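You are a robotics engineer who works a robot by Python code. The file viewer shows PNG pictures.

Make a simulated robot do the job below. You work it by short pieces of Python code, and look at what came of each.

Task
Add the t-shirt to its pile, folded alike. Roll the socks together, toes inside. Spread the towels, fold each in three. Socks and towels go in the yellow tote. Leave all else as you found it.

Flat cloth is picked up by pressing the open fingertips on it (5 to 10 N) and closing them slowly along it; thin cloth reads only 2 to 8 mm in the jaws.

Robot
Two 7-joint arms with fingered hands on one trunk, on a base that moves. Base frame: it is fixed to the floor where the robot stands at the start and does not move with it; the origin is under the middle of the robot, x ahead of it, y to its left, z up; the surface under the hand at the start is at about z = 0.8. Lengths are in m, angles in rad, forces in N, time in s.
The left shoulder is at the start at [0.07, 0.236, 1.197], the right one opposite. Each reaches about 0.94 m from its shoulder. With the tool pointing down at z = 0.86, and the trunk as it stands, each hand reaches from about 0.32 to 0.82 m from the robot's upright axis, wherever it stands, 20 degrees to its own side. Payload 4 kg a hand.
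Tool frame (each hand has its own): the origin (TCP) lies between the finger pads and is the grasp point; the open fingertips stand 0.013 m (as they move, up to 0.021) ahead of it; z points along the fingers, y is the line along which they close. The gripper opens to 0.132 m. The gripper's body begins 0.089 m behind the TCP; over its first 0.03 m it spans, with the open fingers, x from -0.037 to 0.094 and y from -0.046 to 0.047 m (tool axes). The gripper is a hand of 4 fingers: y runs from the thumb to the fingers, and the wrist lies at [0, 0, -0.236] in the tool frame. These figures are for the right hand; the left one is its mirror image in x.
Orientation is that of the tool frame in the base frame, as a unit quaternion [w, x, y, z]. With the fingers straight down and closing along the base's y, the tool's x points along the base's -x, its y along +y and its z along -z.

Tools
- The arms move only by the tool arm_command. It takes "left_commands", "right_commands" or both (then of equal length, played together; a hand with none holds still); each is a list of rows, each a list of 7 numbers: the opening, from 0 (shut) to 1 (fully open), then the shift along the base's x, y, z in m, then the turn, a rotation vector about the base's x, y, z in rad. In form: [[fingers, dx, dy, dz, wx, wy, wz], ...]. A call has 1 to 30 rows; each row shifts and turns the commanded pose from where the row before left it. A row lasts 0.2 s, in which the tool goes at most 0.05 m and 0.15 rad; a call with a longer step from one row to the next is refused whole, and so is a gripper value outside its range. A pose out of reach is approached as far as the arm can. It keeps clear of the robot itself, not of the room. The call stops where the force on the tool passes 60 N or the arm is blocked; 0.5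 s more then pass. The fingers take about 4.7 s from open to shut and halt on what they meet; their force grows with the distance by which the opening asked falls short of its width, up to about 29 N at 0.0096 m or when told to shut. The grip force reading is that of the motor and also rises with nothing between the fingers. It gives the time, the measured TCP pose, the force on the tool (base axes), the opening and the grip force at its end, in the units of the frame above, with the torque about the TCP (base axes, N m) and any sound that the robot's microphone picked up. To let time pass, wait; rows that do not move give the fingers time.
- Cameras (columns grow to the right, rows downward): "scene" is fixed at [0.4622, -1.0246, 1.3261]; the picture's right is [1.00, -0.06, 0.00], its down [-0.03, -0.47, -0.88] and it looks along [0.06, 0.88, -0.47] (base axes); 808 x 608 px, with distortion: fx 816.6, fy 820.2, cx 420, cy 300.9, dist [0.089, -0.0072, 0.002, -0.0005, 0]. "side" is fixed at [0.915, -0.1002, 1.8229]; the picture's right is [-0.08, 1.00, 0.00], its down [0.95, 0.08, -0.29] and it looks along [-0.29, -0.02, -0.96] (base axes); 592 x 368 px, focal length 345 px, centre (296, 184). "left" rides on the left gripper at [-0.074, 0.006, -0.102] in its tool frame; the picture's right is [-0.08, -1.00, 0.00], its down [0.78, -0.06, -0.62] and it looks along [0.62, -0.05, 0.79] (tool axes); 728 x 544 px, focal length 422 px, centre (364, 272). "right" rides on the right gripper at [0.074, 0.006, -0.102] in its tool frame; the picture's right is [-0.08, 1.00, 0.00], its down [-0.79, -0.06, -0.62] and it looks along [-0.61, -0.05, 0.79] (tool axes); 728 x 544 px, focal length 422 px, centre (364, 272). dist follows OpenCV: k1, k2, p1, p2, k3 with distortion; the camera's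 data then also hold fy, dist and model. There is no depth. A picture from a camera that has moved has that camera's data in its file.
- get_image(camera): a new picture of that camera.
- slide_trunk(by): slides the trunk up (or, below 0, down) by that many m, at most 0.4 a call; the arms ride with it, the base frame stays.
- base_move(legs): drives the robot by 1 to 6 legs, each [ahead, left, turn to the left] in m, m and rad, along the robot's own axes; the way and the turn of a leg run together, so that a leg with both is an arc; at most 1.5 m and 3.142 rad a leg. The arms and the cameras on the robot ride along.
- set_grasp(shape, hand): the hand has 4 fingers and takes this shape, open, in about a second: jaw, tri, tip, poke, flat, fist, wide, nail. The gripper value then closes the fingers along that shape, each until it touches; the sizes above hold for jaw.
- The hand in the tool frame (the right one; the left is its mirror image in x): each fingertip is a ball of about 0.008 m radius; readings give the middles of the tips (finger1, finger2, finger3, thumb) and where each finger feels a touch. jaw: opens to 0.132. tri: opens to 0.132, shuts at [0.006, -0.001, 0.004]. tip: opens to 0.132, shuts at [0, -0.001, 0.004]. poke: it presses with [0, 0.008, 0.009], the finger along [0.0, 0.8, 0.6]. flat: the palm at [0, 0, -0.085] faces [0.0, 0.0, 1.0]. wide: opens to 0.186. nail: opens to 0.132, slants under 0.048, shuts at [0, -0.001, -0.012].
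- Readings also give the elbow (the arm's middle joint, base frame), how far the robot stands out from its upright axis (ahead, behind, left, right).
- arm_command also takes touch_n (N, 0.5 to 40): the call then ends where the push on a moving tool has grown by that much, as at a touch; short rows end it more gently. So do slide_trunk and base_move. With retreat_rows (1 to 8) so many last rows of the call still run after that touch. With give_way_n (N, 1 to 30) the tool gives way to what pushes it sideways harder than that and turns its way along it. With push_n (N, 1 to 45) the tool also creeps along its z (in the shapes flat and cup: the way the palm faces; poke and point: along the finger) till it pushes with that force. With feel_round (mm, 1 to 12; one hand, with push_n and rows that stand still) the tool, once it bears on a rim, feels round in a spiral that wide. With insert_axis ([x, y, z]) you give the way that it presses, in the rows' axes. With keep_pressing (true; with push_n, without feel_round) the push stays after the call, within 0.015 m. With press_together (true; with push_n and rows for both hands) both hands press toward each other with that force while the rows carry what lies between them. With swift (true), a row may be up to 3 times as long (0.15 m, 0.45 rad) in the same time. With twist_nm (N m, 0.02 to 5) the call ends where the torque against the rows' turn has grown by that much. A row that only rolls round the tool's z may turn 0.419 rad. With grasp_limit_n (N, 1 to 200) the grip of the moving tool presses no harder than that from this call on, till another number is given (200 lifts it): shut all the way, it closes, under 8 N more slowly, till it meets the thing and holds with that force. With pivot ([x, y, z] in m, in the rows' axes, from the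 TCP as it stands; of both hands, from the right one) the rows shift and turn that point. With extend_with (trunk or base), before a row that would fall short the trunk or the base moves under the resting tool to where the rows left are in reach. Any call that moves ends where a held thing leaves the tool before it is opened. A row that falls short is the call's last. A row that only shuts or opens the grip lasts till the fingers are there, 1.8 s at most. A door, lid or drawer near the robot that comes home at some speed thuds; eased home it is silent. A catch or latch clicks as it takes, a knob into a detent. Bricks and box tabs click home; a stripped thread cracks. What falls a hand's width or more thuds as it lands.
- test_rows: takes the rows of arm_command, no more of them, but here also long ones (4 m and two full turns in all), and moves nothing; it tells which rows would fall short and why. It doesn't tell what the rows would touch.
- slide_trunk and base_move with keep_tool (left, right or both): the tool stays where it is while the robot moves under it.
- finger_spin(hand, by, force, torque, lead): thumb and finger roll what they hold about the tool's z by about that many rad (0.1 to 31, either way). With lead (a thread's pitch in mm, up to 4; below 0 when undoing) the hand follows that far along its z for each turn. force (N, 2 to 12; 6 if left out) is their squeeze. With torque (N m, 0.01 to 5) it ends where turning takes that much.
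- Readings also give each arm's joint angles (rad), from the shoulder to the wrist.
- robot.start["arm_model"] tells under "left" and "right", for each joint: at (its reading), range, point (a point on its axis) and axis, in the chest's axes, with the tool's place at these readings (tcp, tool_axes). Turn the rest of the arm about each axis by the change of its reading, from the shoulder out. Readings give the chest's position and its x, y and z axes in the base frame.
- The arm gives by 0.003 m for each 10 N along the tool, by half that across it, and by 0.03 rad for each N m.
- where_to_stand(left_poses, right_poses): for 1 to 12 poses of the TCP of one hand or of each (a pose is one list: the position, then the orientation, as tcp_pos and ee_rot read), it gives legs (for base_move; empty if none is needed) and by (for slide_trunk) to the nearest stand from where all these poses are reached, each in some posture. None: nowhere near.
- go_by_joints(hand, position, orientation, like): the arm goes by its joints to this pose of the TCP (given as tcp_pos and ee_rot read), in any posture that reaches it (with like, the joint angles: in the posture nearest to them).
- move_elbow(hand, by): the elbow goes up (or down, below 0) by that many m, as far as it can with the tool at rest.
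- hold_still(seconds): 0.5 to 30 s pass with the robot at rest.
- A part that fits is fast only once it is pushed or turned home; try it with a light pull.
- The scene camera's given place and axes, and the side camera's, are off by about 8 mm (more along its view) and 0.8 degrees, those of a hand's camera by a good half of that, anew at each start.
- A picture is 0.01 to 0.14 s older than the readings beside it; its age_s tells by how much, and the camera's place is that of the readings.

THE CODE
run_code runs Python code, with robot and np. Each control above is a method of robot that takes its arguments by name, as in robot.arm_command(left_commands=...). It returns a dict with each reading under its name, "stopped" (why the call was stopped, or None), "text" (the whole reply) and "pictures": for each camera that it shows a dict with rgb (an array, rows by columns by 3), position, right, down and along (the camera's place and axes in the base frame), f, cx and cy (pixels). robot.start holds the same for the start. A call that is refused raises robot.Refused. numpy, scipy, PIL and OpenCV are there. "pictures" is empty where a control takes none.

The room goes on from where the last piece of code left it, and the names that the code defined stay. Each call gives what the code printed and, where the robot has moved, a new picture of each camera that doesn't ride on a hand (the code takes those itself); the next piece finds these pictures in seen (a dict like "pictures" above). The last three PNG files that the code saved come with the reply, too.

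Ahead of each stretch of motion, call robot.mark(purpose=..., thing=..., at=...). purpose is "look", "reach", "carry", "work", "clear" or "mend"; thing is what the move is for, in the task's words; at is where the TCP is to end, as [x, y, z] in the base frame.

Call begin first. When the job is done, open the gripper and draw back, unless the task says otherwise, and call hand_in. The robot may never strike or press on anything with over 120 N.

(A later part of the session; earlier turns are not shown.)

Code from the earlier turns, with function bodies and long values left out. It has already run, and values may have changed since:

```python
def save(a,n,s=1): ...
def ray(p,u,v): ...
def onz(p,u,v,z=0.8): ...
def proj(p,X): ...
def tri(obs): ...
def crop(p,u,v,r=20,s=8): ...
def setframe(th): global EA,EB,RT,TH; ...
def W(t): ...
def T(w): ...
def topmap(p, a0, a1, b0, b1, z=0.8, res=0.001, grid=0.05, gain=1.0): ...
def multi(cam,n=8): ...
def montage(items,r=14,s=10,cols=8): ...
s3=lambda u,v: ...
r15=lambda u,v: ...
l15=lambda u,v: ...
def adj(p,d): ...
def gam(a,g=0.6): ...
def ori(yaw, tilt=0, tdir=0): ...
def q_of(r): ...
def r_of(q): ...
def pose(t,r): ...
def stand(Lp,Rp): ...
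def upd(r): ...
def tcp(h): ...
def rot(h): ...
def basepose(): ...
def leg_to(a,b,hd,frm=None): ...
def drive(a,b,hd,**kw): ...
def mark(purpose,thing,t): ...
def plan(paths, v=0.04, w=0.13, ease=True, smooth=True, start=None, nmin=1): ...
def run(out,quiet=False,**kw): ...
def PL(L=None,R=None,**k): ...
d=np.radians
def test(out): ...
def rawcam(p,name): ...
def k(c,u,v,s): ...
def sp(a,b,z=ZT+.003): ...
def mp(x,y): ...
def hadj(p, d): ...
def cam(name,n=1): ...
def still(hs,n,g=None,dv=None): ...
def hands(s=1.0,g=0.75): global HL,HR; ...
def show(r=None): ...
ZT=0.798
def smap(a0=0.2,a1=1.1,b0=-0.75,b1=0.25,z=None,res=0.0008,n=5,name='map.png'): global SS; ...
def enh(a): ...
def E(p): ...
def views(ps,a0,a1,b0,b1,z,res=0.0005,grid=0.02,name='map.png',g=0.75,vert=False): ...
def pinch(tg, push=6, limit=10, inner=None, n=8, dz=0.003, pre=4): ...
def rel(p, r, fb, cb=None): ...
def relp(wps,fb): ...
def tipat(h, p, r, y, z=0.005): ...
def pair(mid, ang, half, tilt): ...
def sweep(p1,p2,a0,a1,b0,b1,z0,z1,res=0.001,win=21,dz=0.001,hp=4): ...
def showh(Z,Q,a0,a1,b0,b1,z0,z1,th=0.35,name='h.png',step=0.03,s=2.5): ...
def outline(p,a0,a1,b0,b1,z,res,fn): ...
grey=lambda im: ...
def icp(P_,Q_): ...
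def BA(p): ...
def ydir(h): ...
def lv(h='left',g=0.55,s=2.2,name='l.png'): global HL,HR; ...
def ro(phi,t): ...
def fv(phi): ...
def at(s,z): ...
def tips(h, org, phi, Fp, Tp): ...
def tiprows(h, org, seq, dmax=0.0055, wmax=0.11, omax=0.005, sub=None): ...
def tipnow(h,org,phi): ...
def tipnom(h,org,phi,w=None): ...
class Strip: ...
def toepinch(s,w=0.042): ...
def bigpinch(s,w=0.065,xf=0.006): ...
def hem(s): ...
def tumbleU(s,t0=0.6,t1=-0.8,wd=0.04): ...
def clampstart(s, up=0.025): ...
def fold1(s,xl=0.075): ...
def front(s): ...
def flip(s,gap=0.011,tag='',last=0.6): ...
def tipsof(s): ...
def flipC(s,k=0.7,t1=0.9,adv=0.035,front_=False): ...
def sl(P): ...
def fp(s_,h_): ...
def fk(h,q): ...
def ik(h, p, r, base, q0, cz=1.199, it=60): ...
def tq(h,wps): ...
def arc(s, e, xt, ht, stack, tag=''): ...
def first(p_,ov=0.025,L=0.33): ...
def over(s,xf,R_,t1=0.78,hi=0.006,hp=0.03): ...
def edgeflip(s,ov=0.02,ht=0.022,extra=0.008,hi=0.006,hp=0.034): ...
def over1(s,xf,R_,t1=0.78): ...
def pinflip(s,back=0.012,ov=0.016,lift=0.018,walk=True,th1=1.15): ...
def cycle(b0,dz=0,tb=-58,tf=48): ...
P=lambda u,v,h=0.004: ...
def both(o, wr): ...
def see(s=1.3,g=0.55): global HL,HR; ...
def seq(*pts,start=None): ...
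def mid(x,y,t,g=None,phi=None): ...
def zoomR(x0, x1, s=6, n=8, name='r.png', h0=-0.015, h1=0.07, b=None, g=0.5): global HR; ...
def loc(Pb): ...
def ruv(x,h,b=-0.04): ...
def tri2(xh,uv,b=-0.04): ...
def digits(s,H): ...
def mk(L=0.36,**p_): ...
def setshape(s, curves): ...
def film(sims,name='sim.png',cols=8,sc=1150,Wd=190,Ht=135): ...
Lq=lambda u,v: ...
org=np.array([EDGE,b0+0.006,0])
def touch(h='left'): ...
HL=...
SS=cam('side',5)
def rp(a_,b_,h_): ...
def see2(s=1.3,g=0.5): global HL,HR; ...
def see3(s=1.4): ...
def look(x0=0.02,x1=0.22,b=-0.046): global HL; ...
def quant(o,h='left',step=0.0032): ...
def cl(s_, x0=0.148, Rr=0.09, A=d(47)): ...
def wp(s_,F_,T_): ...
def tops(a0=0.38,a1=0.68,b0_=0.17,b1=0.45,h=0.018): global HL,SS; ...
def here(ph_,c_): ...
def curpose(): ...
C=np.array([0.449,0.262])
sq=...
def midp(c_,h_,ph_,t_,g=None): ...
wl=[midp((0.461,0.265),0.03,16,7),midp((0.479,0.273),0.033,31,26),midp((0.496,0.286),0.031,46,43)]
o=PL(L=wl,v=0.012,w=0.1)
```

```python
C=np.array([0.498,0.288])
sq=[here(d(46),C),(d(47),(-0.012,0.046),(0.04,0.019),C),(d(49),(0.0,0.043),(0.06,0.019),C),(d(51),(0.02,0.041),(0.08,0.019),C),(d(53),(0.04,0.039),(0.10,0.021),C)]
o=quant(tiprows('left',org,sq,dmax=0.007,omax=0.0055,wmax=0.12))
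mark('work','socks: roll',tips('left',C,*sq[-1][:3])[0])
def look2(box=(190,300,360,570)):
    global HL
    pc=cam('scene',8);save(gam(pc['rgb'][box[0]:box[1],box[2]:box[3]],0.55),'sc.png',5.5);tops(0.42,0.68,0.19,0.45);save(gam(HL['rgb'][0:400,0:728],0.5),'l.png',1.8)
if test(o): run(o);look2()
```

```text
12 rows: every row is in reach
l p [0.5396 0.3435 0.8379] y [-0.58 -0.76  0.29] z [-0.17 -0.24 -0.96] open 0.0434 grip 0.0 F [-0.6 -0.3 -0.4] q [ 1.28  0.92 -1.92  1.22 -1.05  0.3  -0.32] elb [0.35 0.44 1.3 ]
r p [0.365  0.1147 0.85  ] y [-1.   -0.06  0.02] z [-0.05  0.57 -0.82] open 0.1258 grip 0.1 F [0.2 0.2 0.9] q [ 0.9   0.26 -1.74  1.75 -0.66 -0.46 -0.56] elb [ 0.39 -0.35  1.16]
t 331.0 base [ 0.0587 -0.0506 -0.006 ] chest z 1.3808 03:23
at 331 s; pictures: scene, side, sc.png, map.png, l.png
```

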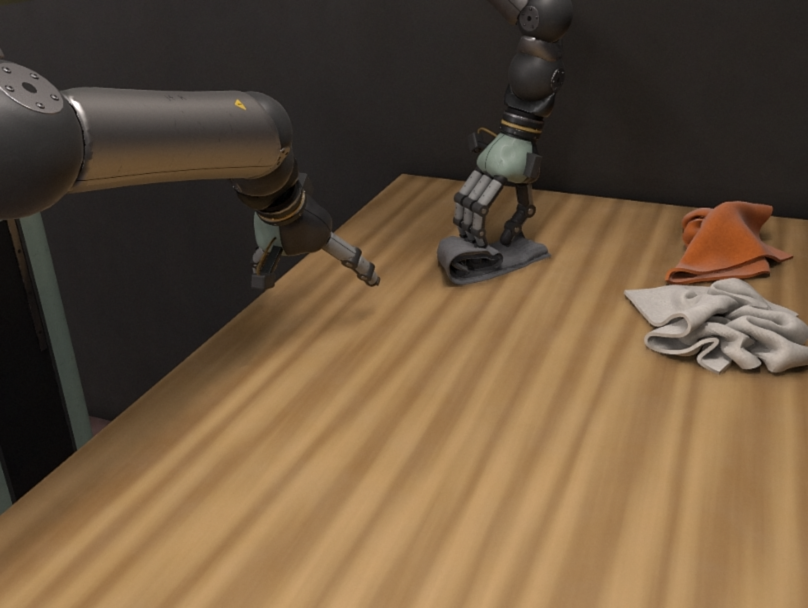

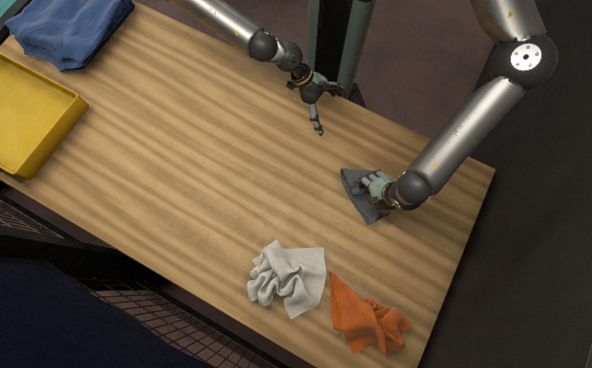

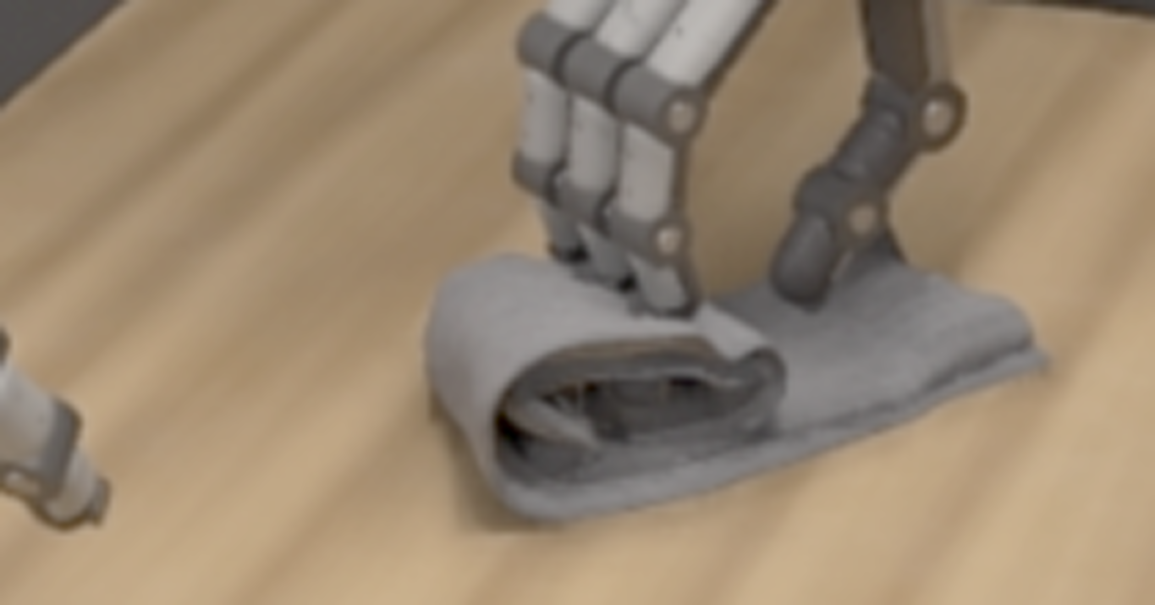

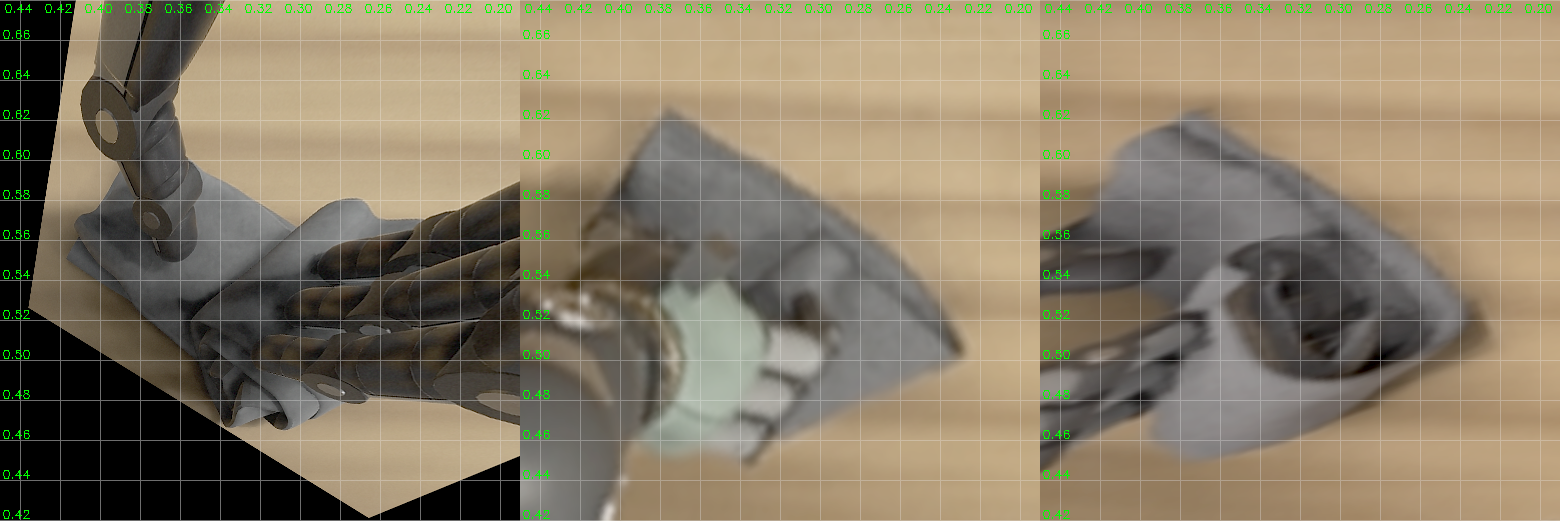

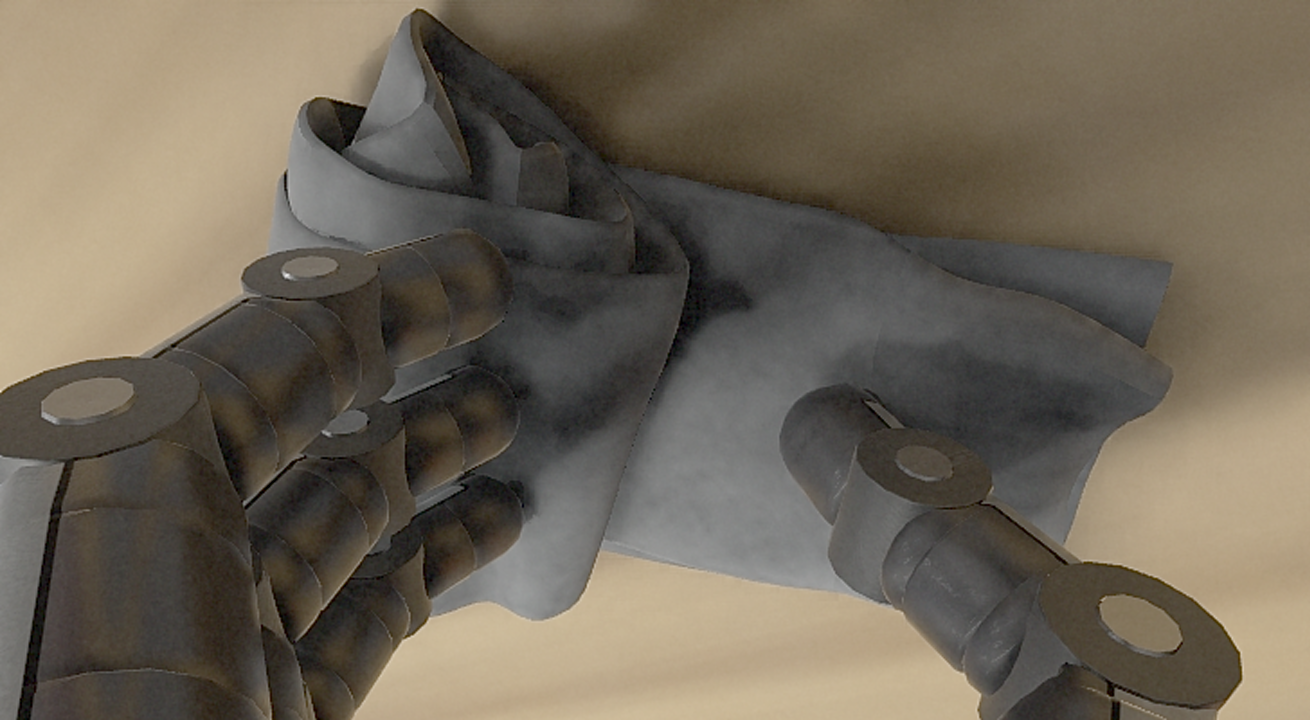

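```python
C=np.array([0.511,0.298]);A_=d(45)
sq=[curpose(),(d(51),(0.02,0.055),(0.085,0.04),C),(d(47),(-0.04,0.056),(0.065,0.035),C),(A_,(-0.064,0.034),(0.058,0.02),C),(A_,(-0.063,0.012),(0.056,0.011),C),(A_,(-0.046,0.013),(0.056,0.0105),C),(A_,(-0.036,0.026),(0.056,0.0105),C),(d(47),(-0.024,0.04),(0.06,0.014),C)]
o=quant(tiprows('left',org,sq,dmax=0.009,omax=0.0055,wmax=0.12))
mark('work','socks: roll',tips('left',C,*sq[-1][:3])[0])
if test(o): run(o);print(tipnow('left',np.r_[C,0],d(47)));look2()
```

```text
24 rows: every row is in reach
l p [0.5247 0.3124 0.8353] y [-0.65 -0.7   0.29] z [-0.2  -0.21 -0.96] open 0.0694 grip 0.0 F [-0.3 -0.1 -0.4] q [ 1.28  0.9  -1.92  1.32 -1.05  0.24 -0.31] elb [0.36 0.44 1.3 ]
r p [0.3651 0.1146 0.85  ] y [-1.   -0.06  0.02] z [-0.05  0.57 -0.82] open 0.1258 grip 0.1 F [-0.1  0.3  0.6] q [ 0.9   0.26 -1.74  1.74 -0.66 -0.46 -0.56] elb [ 0.39 -0.35  1.16]
t 337.0 base [ 0.0587 -0.0506 -0.006 ] chest z 1.3811 03:24
[[-0.0238  0.0391]
 [ 0.0619  0.0157]]
at 337 s; pictures: scene, side, sc.png, map.png, l.png
```

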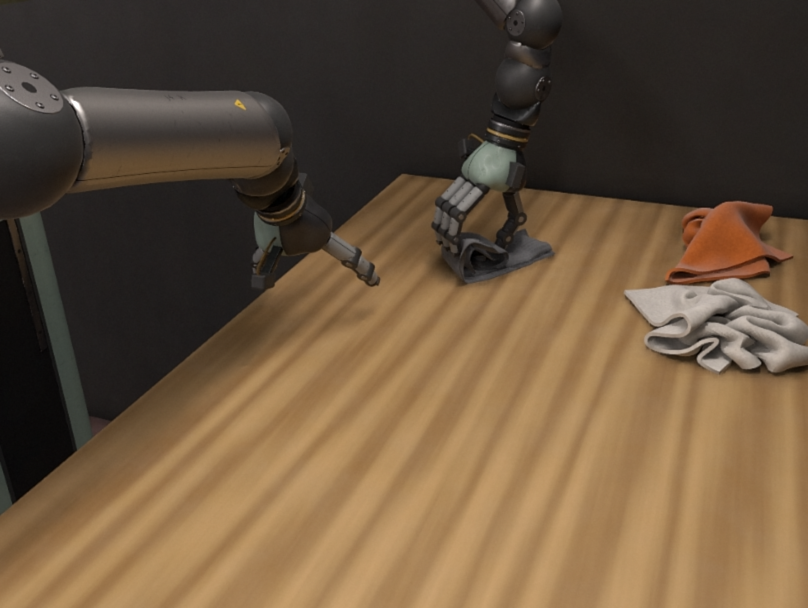

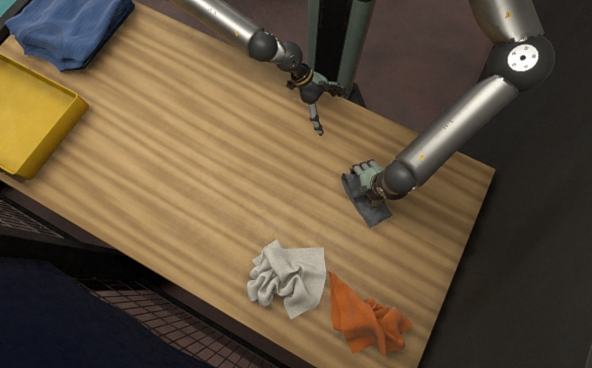

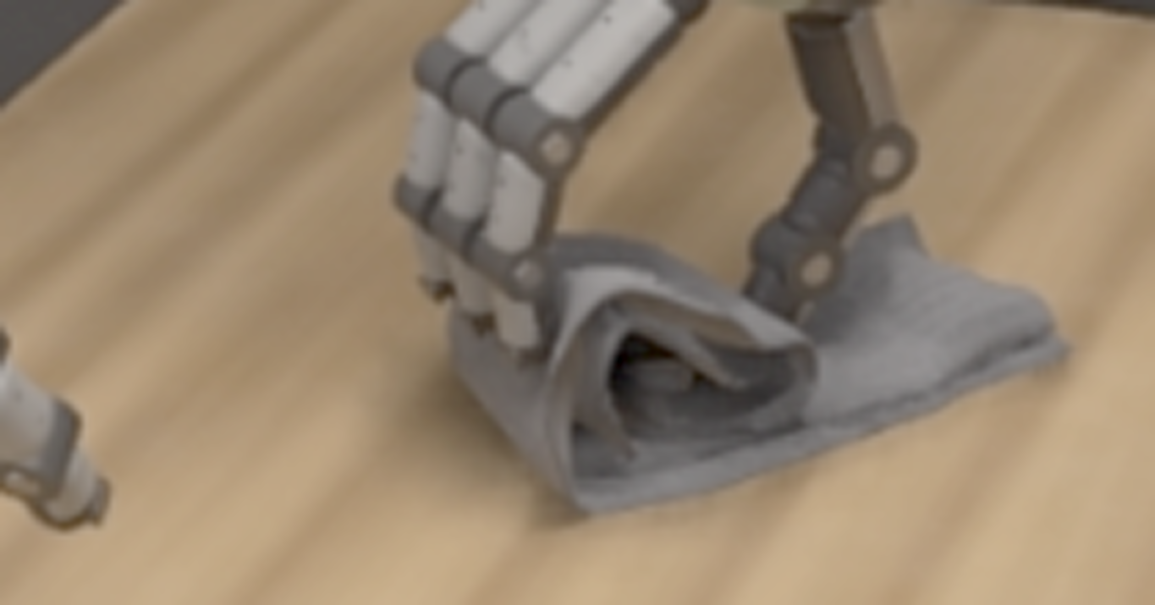

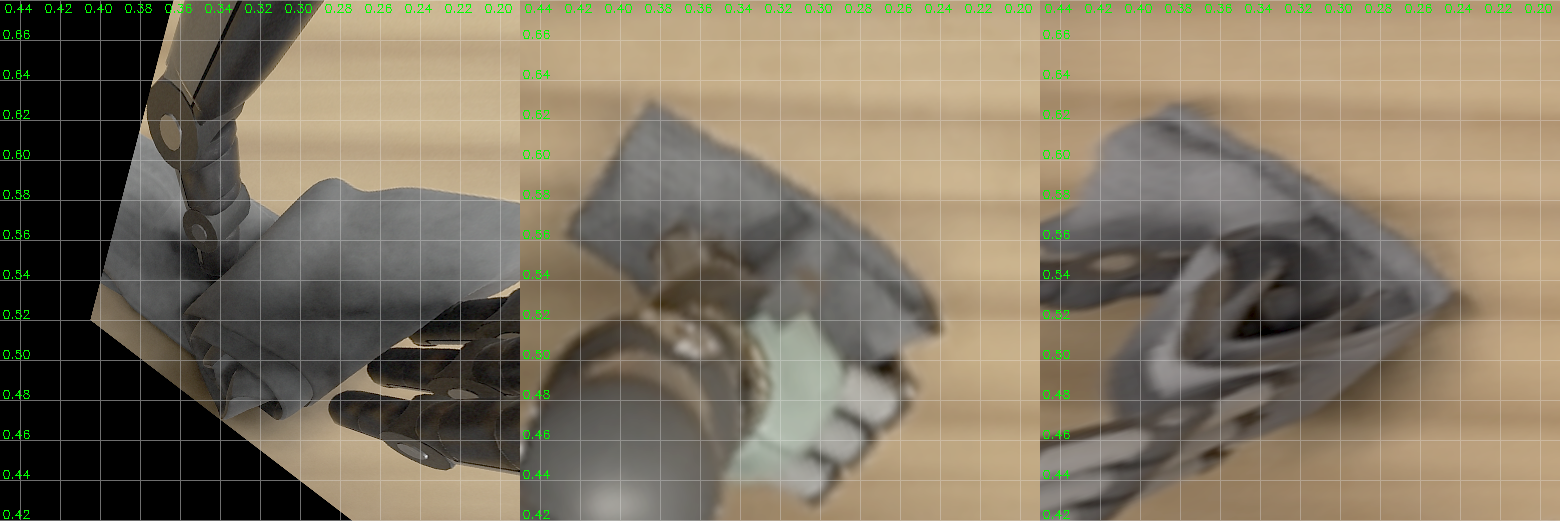

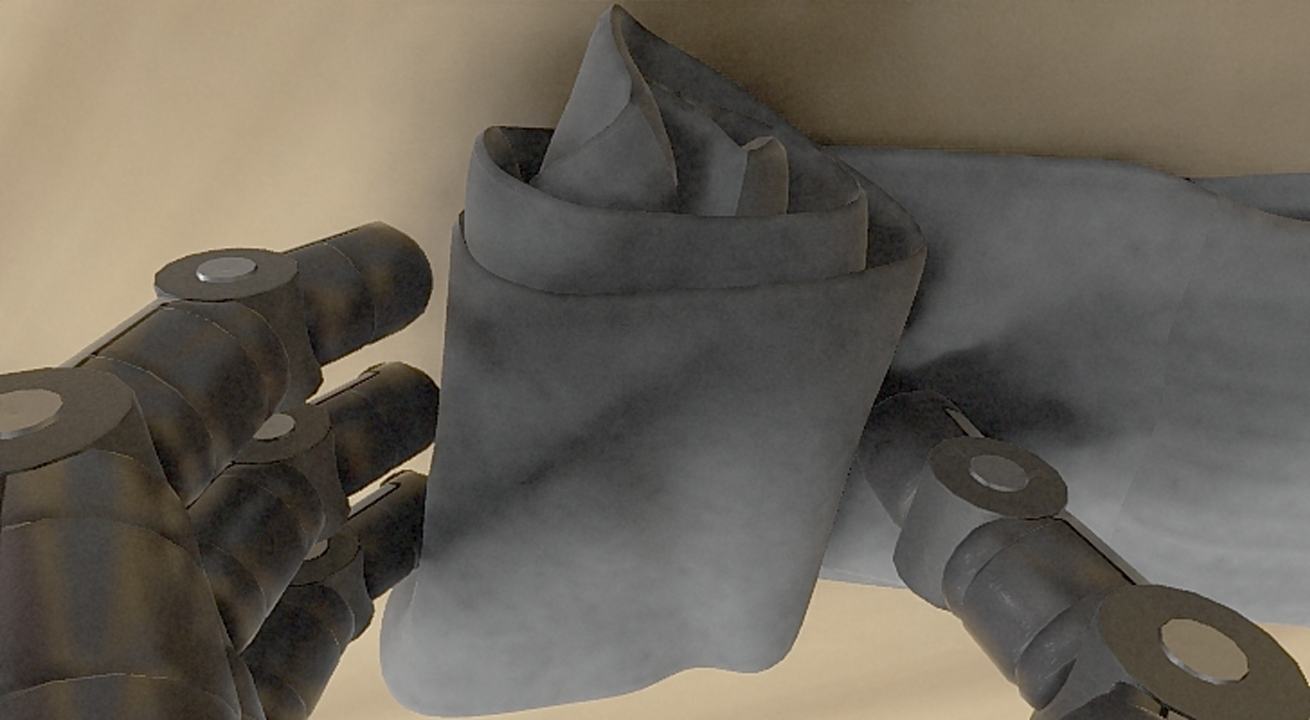

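```python
A_=d(49)
sq=[here(d(47),C),(d(48),(-0.023,0.041),(0.08,0.019),C),(A_,(-0.021,0.042),(0.094,0.0085),C),(A_,(0.0,0.049),(0.094,0.0083),C),(d(50),(0.022,0.052),(0.094,0.0083),C),(d(51),(0.04,0.052),(0.095,0.0085),C)]
o=quant(tiprows('left',org,sq,dmax=0.007,omax=0.0052,wmax=0.12))
mark('work','socks: roll',tips('left',C,*sq[-1][:3])[0])
if test(o): run(o);print(tipnow('left',np.r_[C,0],d(51)));look2()
```

```text
18 rows: every row is in reach
l p [0.5541 0.3521 0.8369] y [-0.51 -0.62  0.6 ] z [-0.38 -0.46 -0.8 ] open 0.0502 grip 0.0 F [-0.3  0.5  1.5] q [ 1.22  0.48 -2.55  0.45 -0.87  1.33 -0.42] elb [0.42 0.33 1.25]
r p [0.3647 0.1149 0.85  ] y [-1.   -0.06  0.02] z [-0.05  0.57 -0.82] open 0.1258 grip 0.1 F [ 0.  -0.1  1. ] q [ 0.9   0.26 -1.74  1.75 -0.66 -0.46 -0.56] elb [ 0.39 -0.35  1.16]
t 341.3 base [ 0.0587 -0.0506 -0.006 ] chest z 1.38 03:25
[[0.0386 0.0507]
 [0.0929 0.012 ]]
at 341 s; pictures: scene, side, sc.png, map.png, l.png
```

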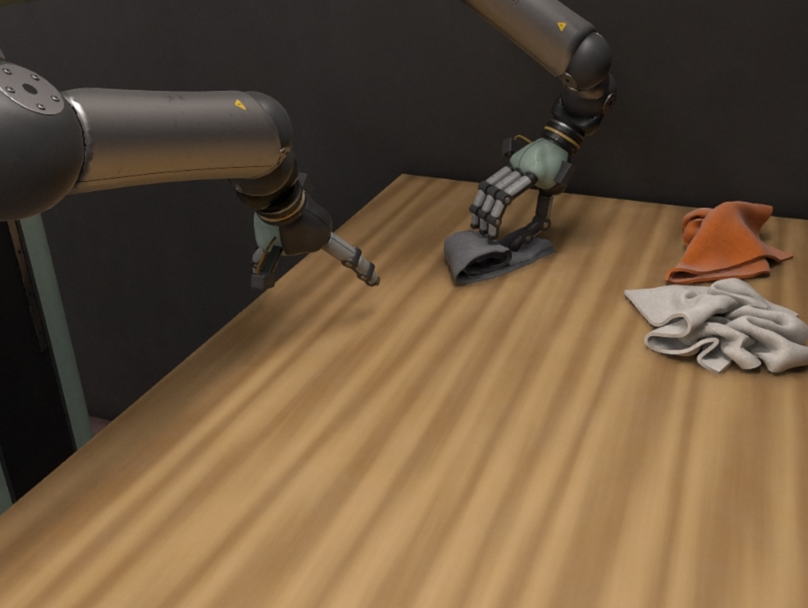

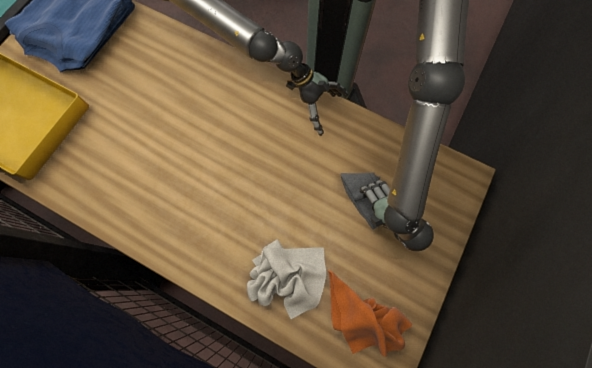

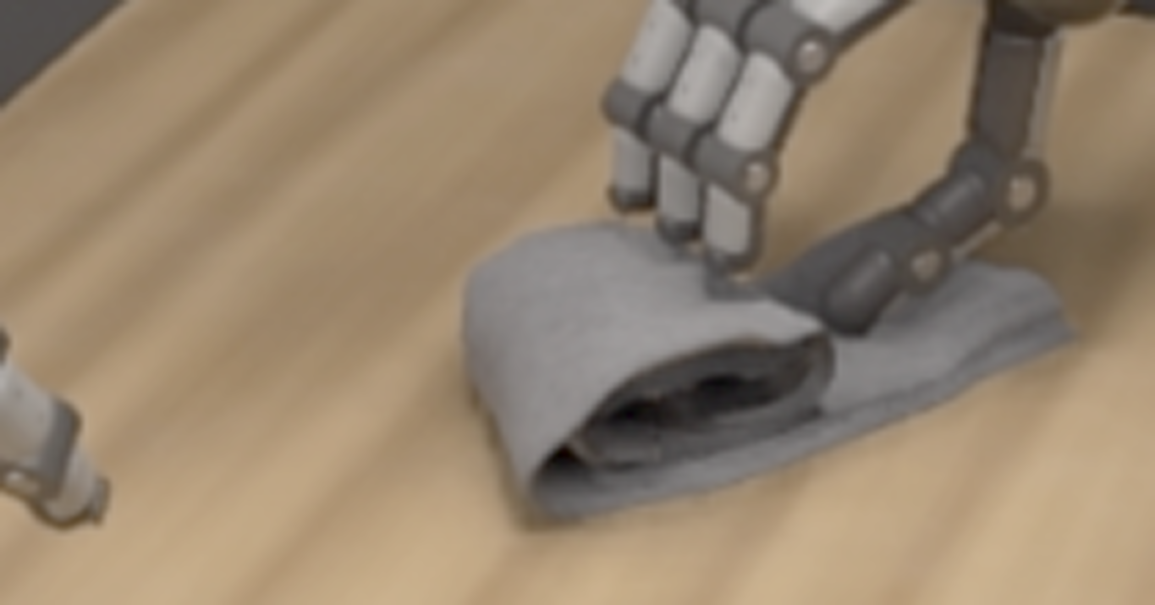

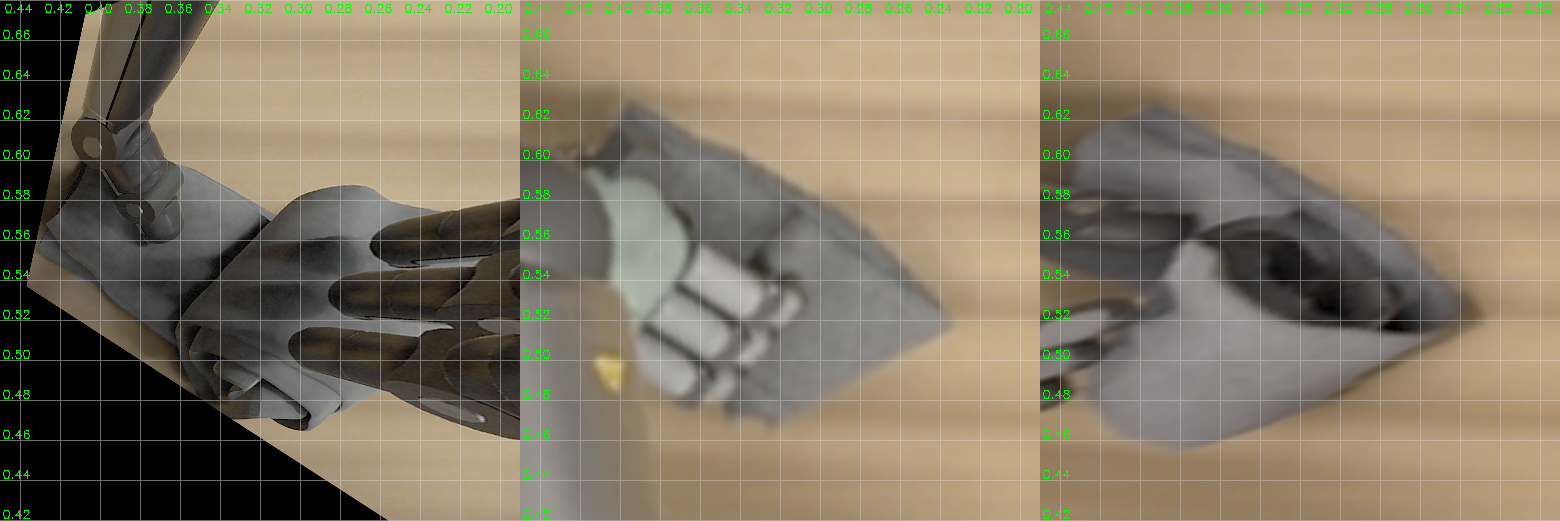

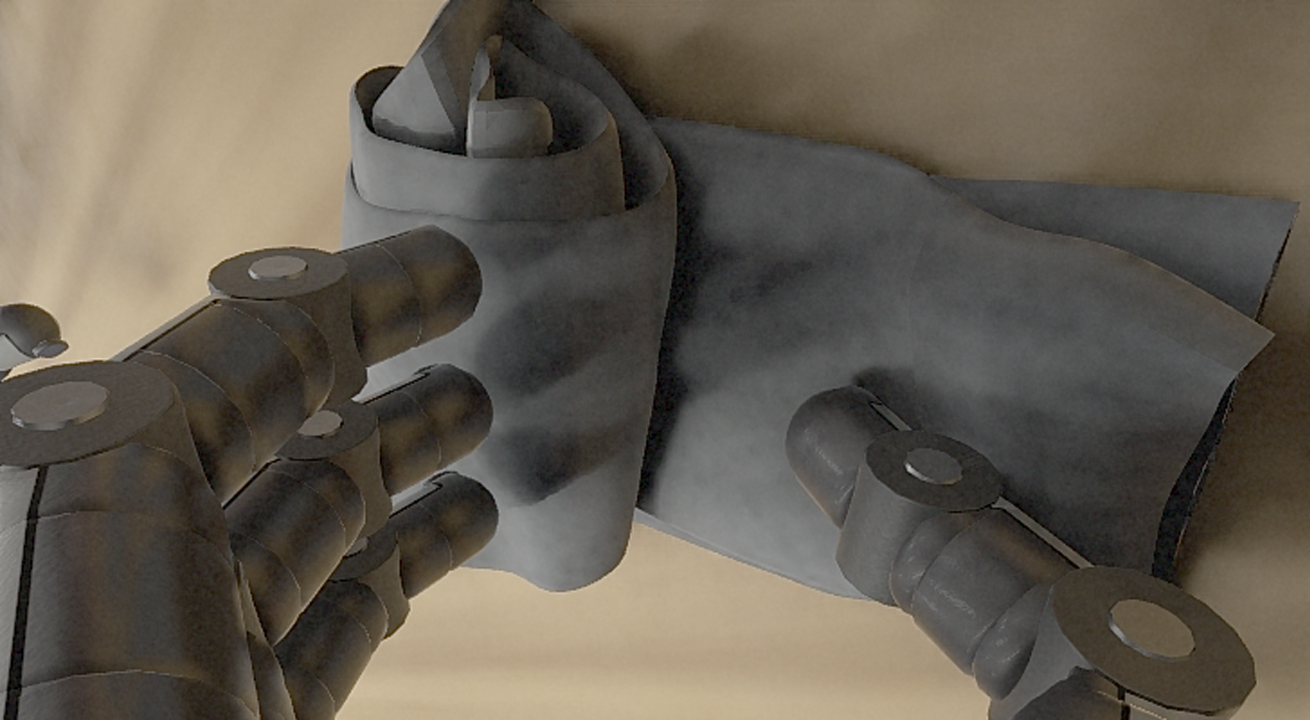

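```python
C=np.array([0.52,0.303]);A_=d(45)
sq=[curpose(),(d(48),(-0.01,0.058),(0.075,0.04),C),(A_,(-0.046,0.052),(0.058,0.046),C),(A_,(-0.059,0.03),(0.05,0.043),C),(A_,(-0.056,0.0105),(0.044,0.03),C),(A_,(-0.026,0.0125),(0.03,0.028),C)]
o=quant(tiprows('left',org,sq,dmax=0.009,omax=0.0055,wmax=0.12))
mark('work','socks: roll',tips('left',C,*sq[-1][:3])[0])
if test(o): run(o);print(tipnow('left',np.r_[C,0],A_));look2()
```

```text
20 rows: every row is in reach
l p [0.5186 0.3009 0.8289] y [-0.68 -0.68 -0.27] z [ 0.19  0.19 -0.96] open 0.0426 grip 10.5 F [ 0.1 -0.7  0.4] q [ 1.28  0.94 -2.02  1.8  -0.92 -0.58  0.01] elb [0.35 0.45 1.3 ]
r p [0.3649 0.1146 0.85  ] y [-1.   -0.06  0.02] z [-0.05  0.57 -0.82] open 0.1258 grip 0.0 F [0.1 0.5 0.6] q [ 0.9   0.26 -1.74  1.75 -0.66 -0.46 -0.56] elb [ 0.39 -0.35  1.16]
t 345.9 base [ 0.0588 -0.0507 -0.006 ] chest z 1.3803 03:26
[[-0.0292  0.0135]
 [ 0.0282  0.0293]]
at 347 s; pictures: scene, side, sc.png, map.png, l.png
```

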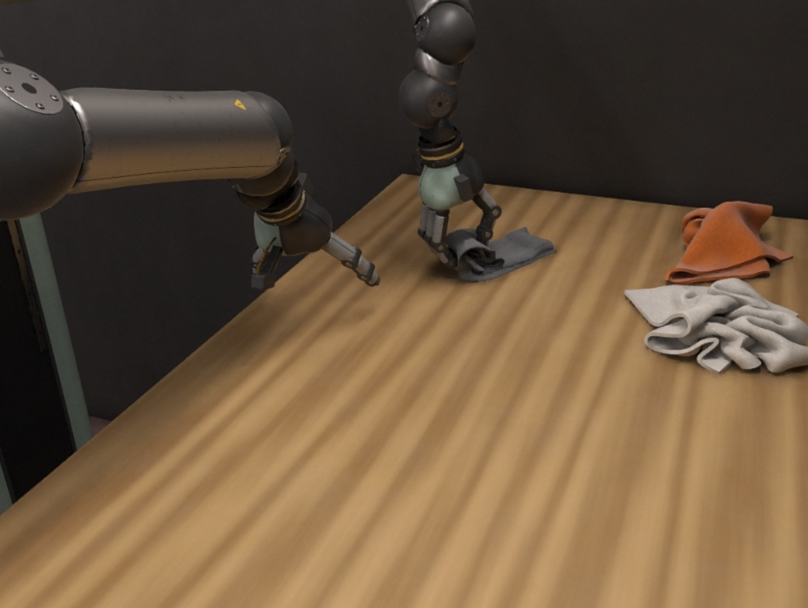

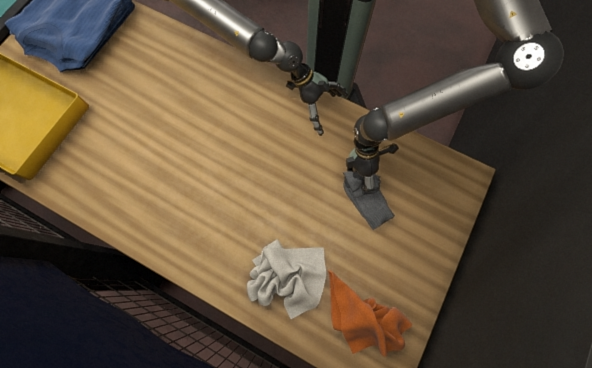

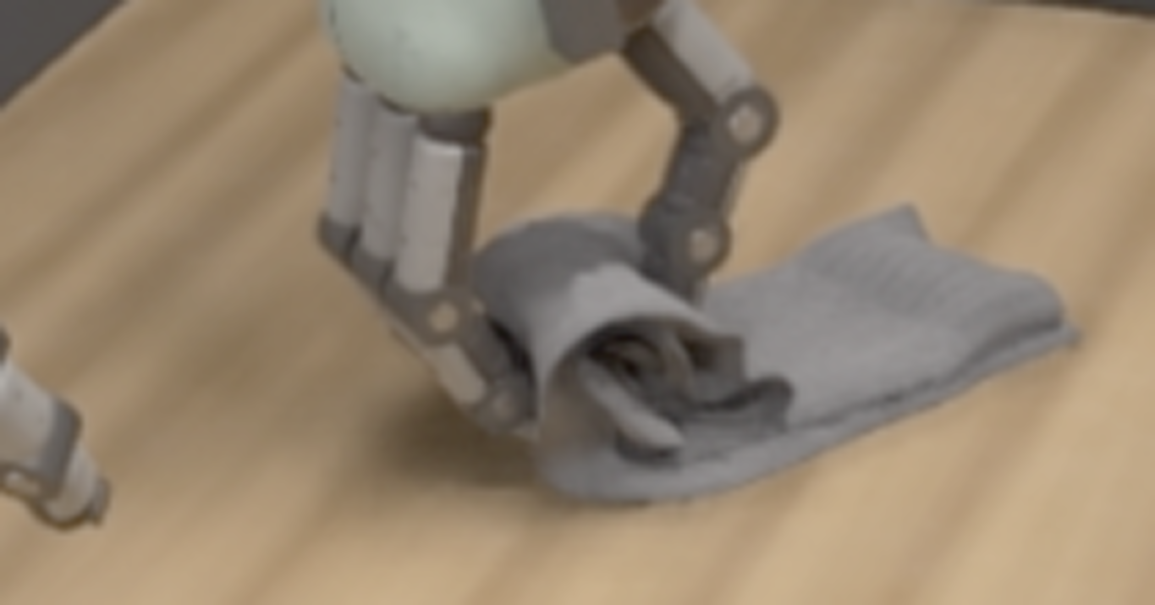

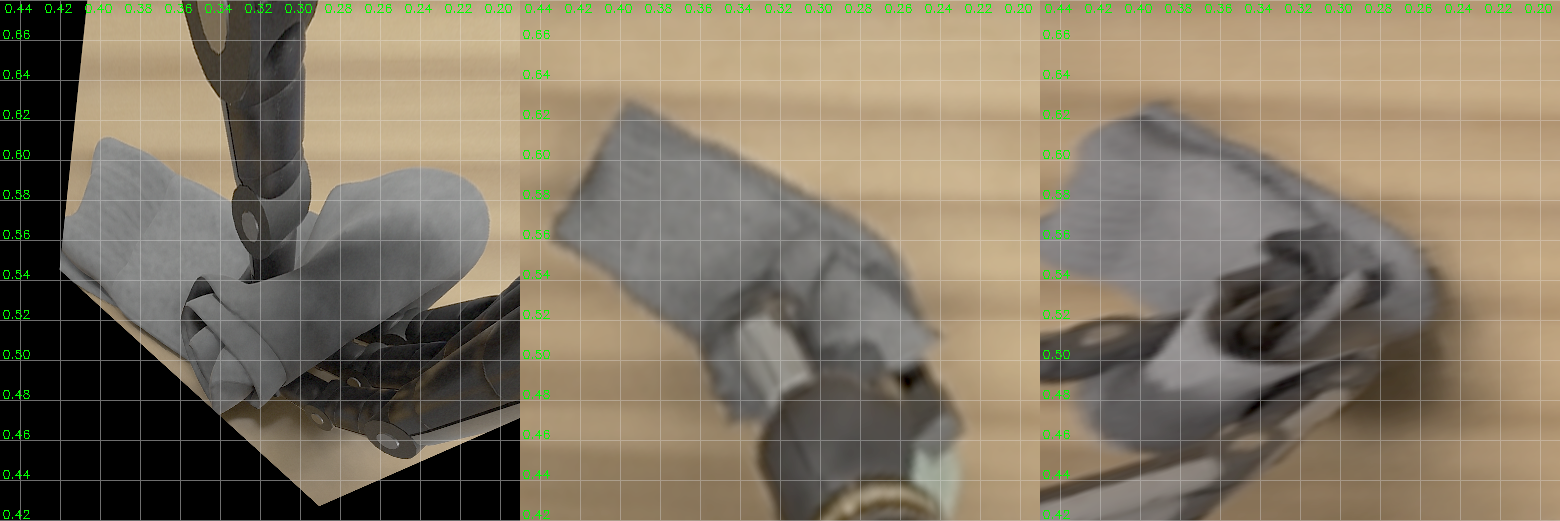

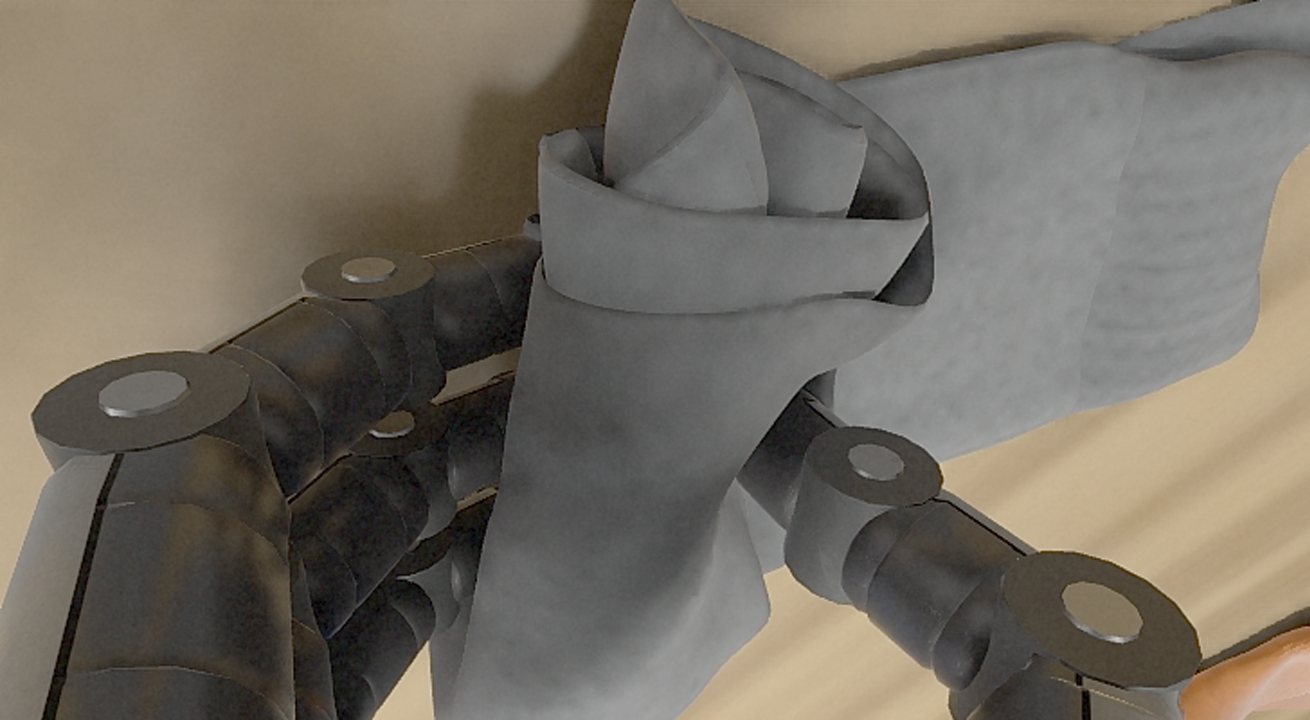

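```python
run(still(['left'],2,g=0.031),quiet=True)
wl=[midp((0.507,0.288),0.035,48,8),midp((0.498,0.278),0.041,53,33),midp((0.508,0.293),0.034,56,46)]
o=PL(L=wl,v=0.014,w=0.11);mark('work','socks: roll',wl[-1][0])
if test(o): run(o);C=np.array([0.508,0.293]);print(tipnow('left',np.r_[C,0],d(56)));look2()
```

```text
11 rows: every row is in reach
l p [0.5098 0.2943 0.8415] y [-0.39 -0.57  0.72] z [-0.41 -0.6  -0.69] open 0.0265 grip 0.4 F [-1.2  0.1 -1. ] q [ 1.2   0.58 -2.26  0.65 -1.12  1.19 -0.54] elb [0.41 0.35 1.25]
r p [0.3649 0.1146 0.85  ] y [-1.   -0.06  0.02] z [-0.05  0.57 -0.82] open 0.1258 grip 0.1 F [0.1 0.2 0.8] q [ 0.9   0.26 -1.74  1.74 -0.66 -0.46 -0.56] elb [ 0.39 -0.35  1.16]
t 351.5 base [ 0.0588 -0.0507 -0.006 ] chest z 1.3813 03:27
[[-0.0149  0.0487]
 [ 0.0139  0.0218]]
at 352 s; pictures: scene, side, sc.png, map.png, l.png
```

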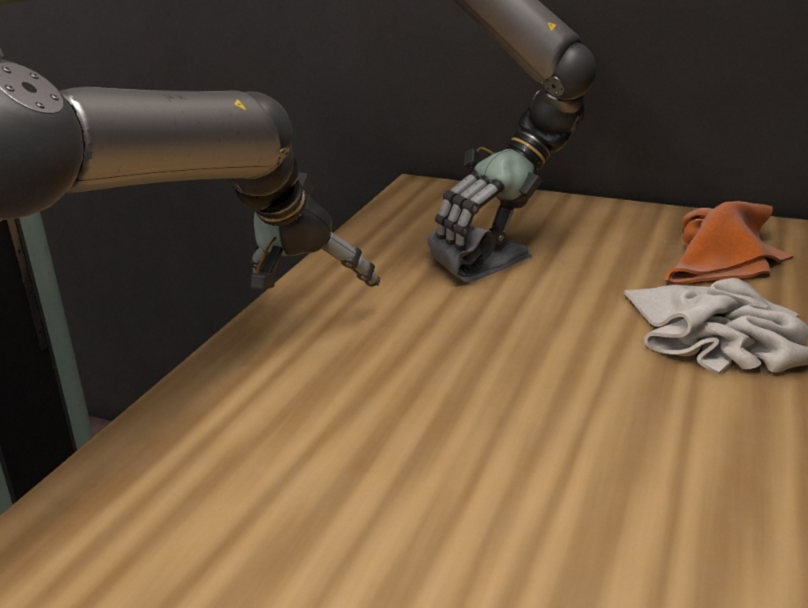

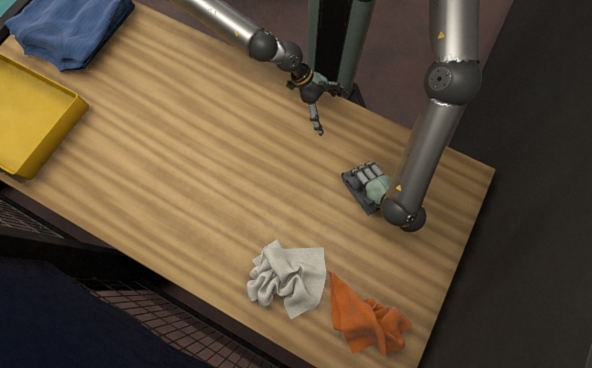

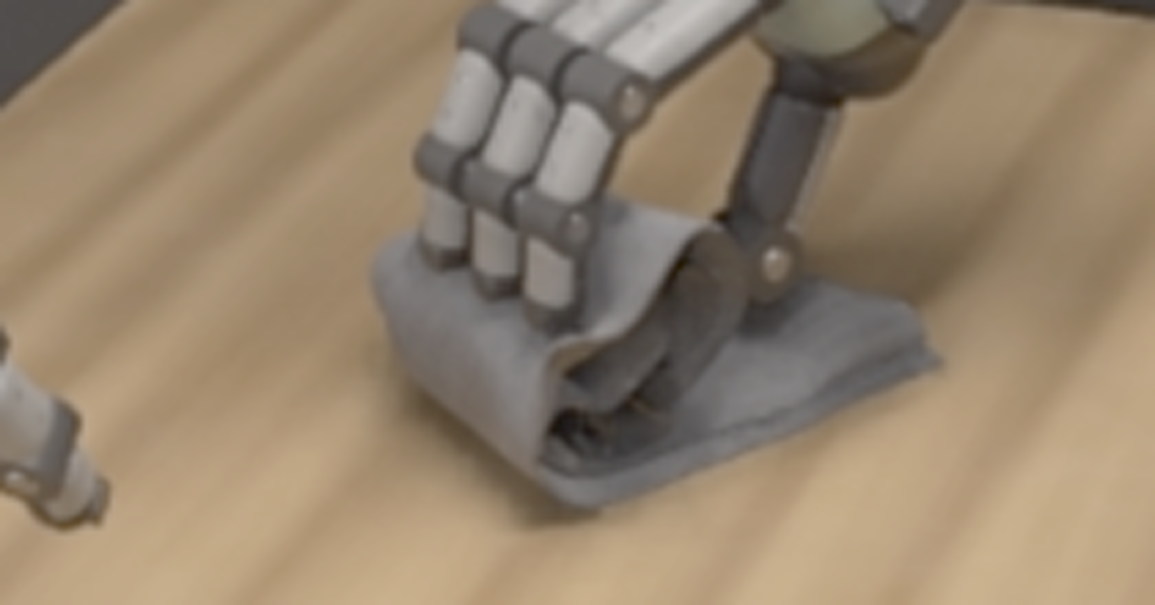

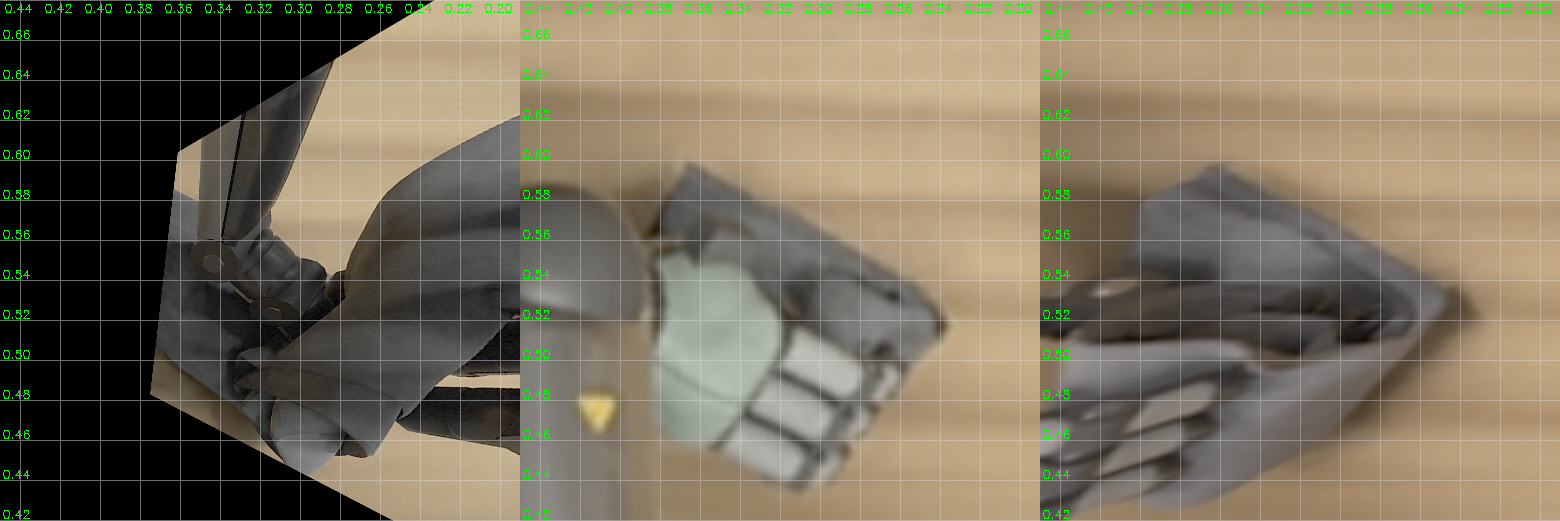

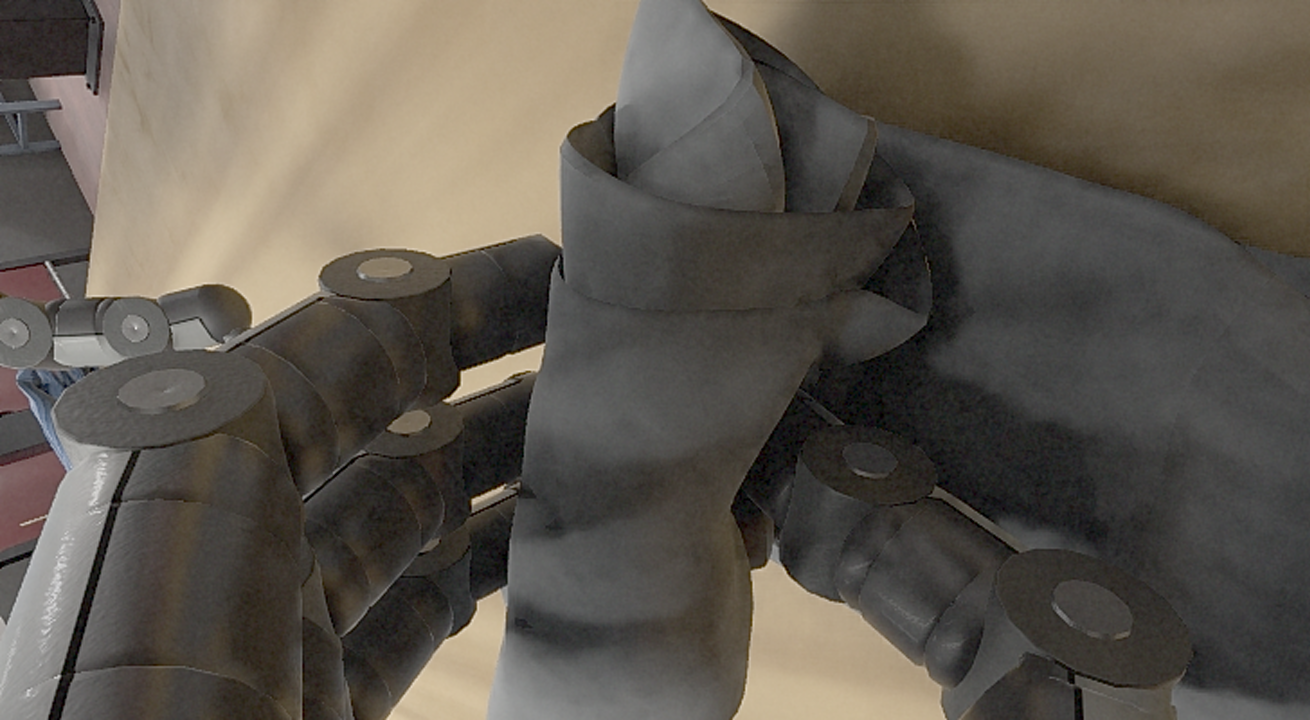

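```python
A_=d(57)
sq=[here(d(56),C),(A_,(-0.013,0.047),(0.04,0.02),C),(d(58),(-0.002,0.043),(0.065,0.018),C),(d(58),(0.018,0.039),(0.088,0.017),C),(d(58),(0.038,0.037),(0.108,0.017),C),(d(58),(0.055,0.036),(0.125,0.018),C)]
o=quant(tiprows('left',org,sq,dmax=0.007,omax=0.0055,wmax=0.12))
mark('work','socks: roll',tips('left',C,*sq[-1][:3])[0])
if test(o): run(o);print(tipnow('left',np.r_[C,0],d(58)));look2()
```

```text
16 rows: every row is in reach
l p [0.5551 0.3692 0.8348] y [-0.51 -0.82  0.25] z [-0.13 -0.22 -0.97] open 0.0525 grip 0.1 F [-0.6 -0.7  0. ] q [ 1.26  0.92 -1.88  1.15 -1.04  0.29 -0.29] elb [0.35 0.44 1.3 ]
r p [0.3651 0.1146 0.85  ] y [-1.   -0.06  0.02] z [-0.05  0.57 -0.82] open 0.1258 grip 0.0 F [0.2 0.4 0.6] q [ 0.9   0.26 -1.74  1.75 -0.66 -0.46 -0.56] elb [ 0.39 -0.35  1.16]
t 355.2 base [ 0.0588 -0.0507 -0.006 ] chest z 1.38 03:28
[[0.0541 0.0355]
 [0.1235 0.0183]]
at 355 s; pictures: scene, side, sc.png, map.png, l.png
```

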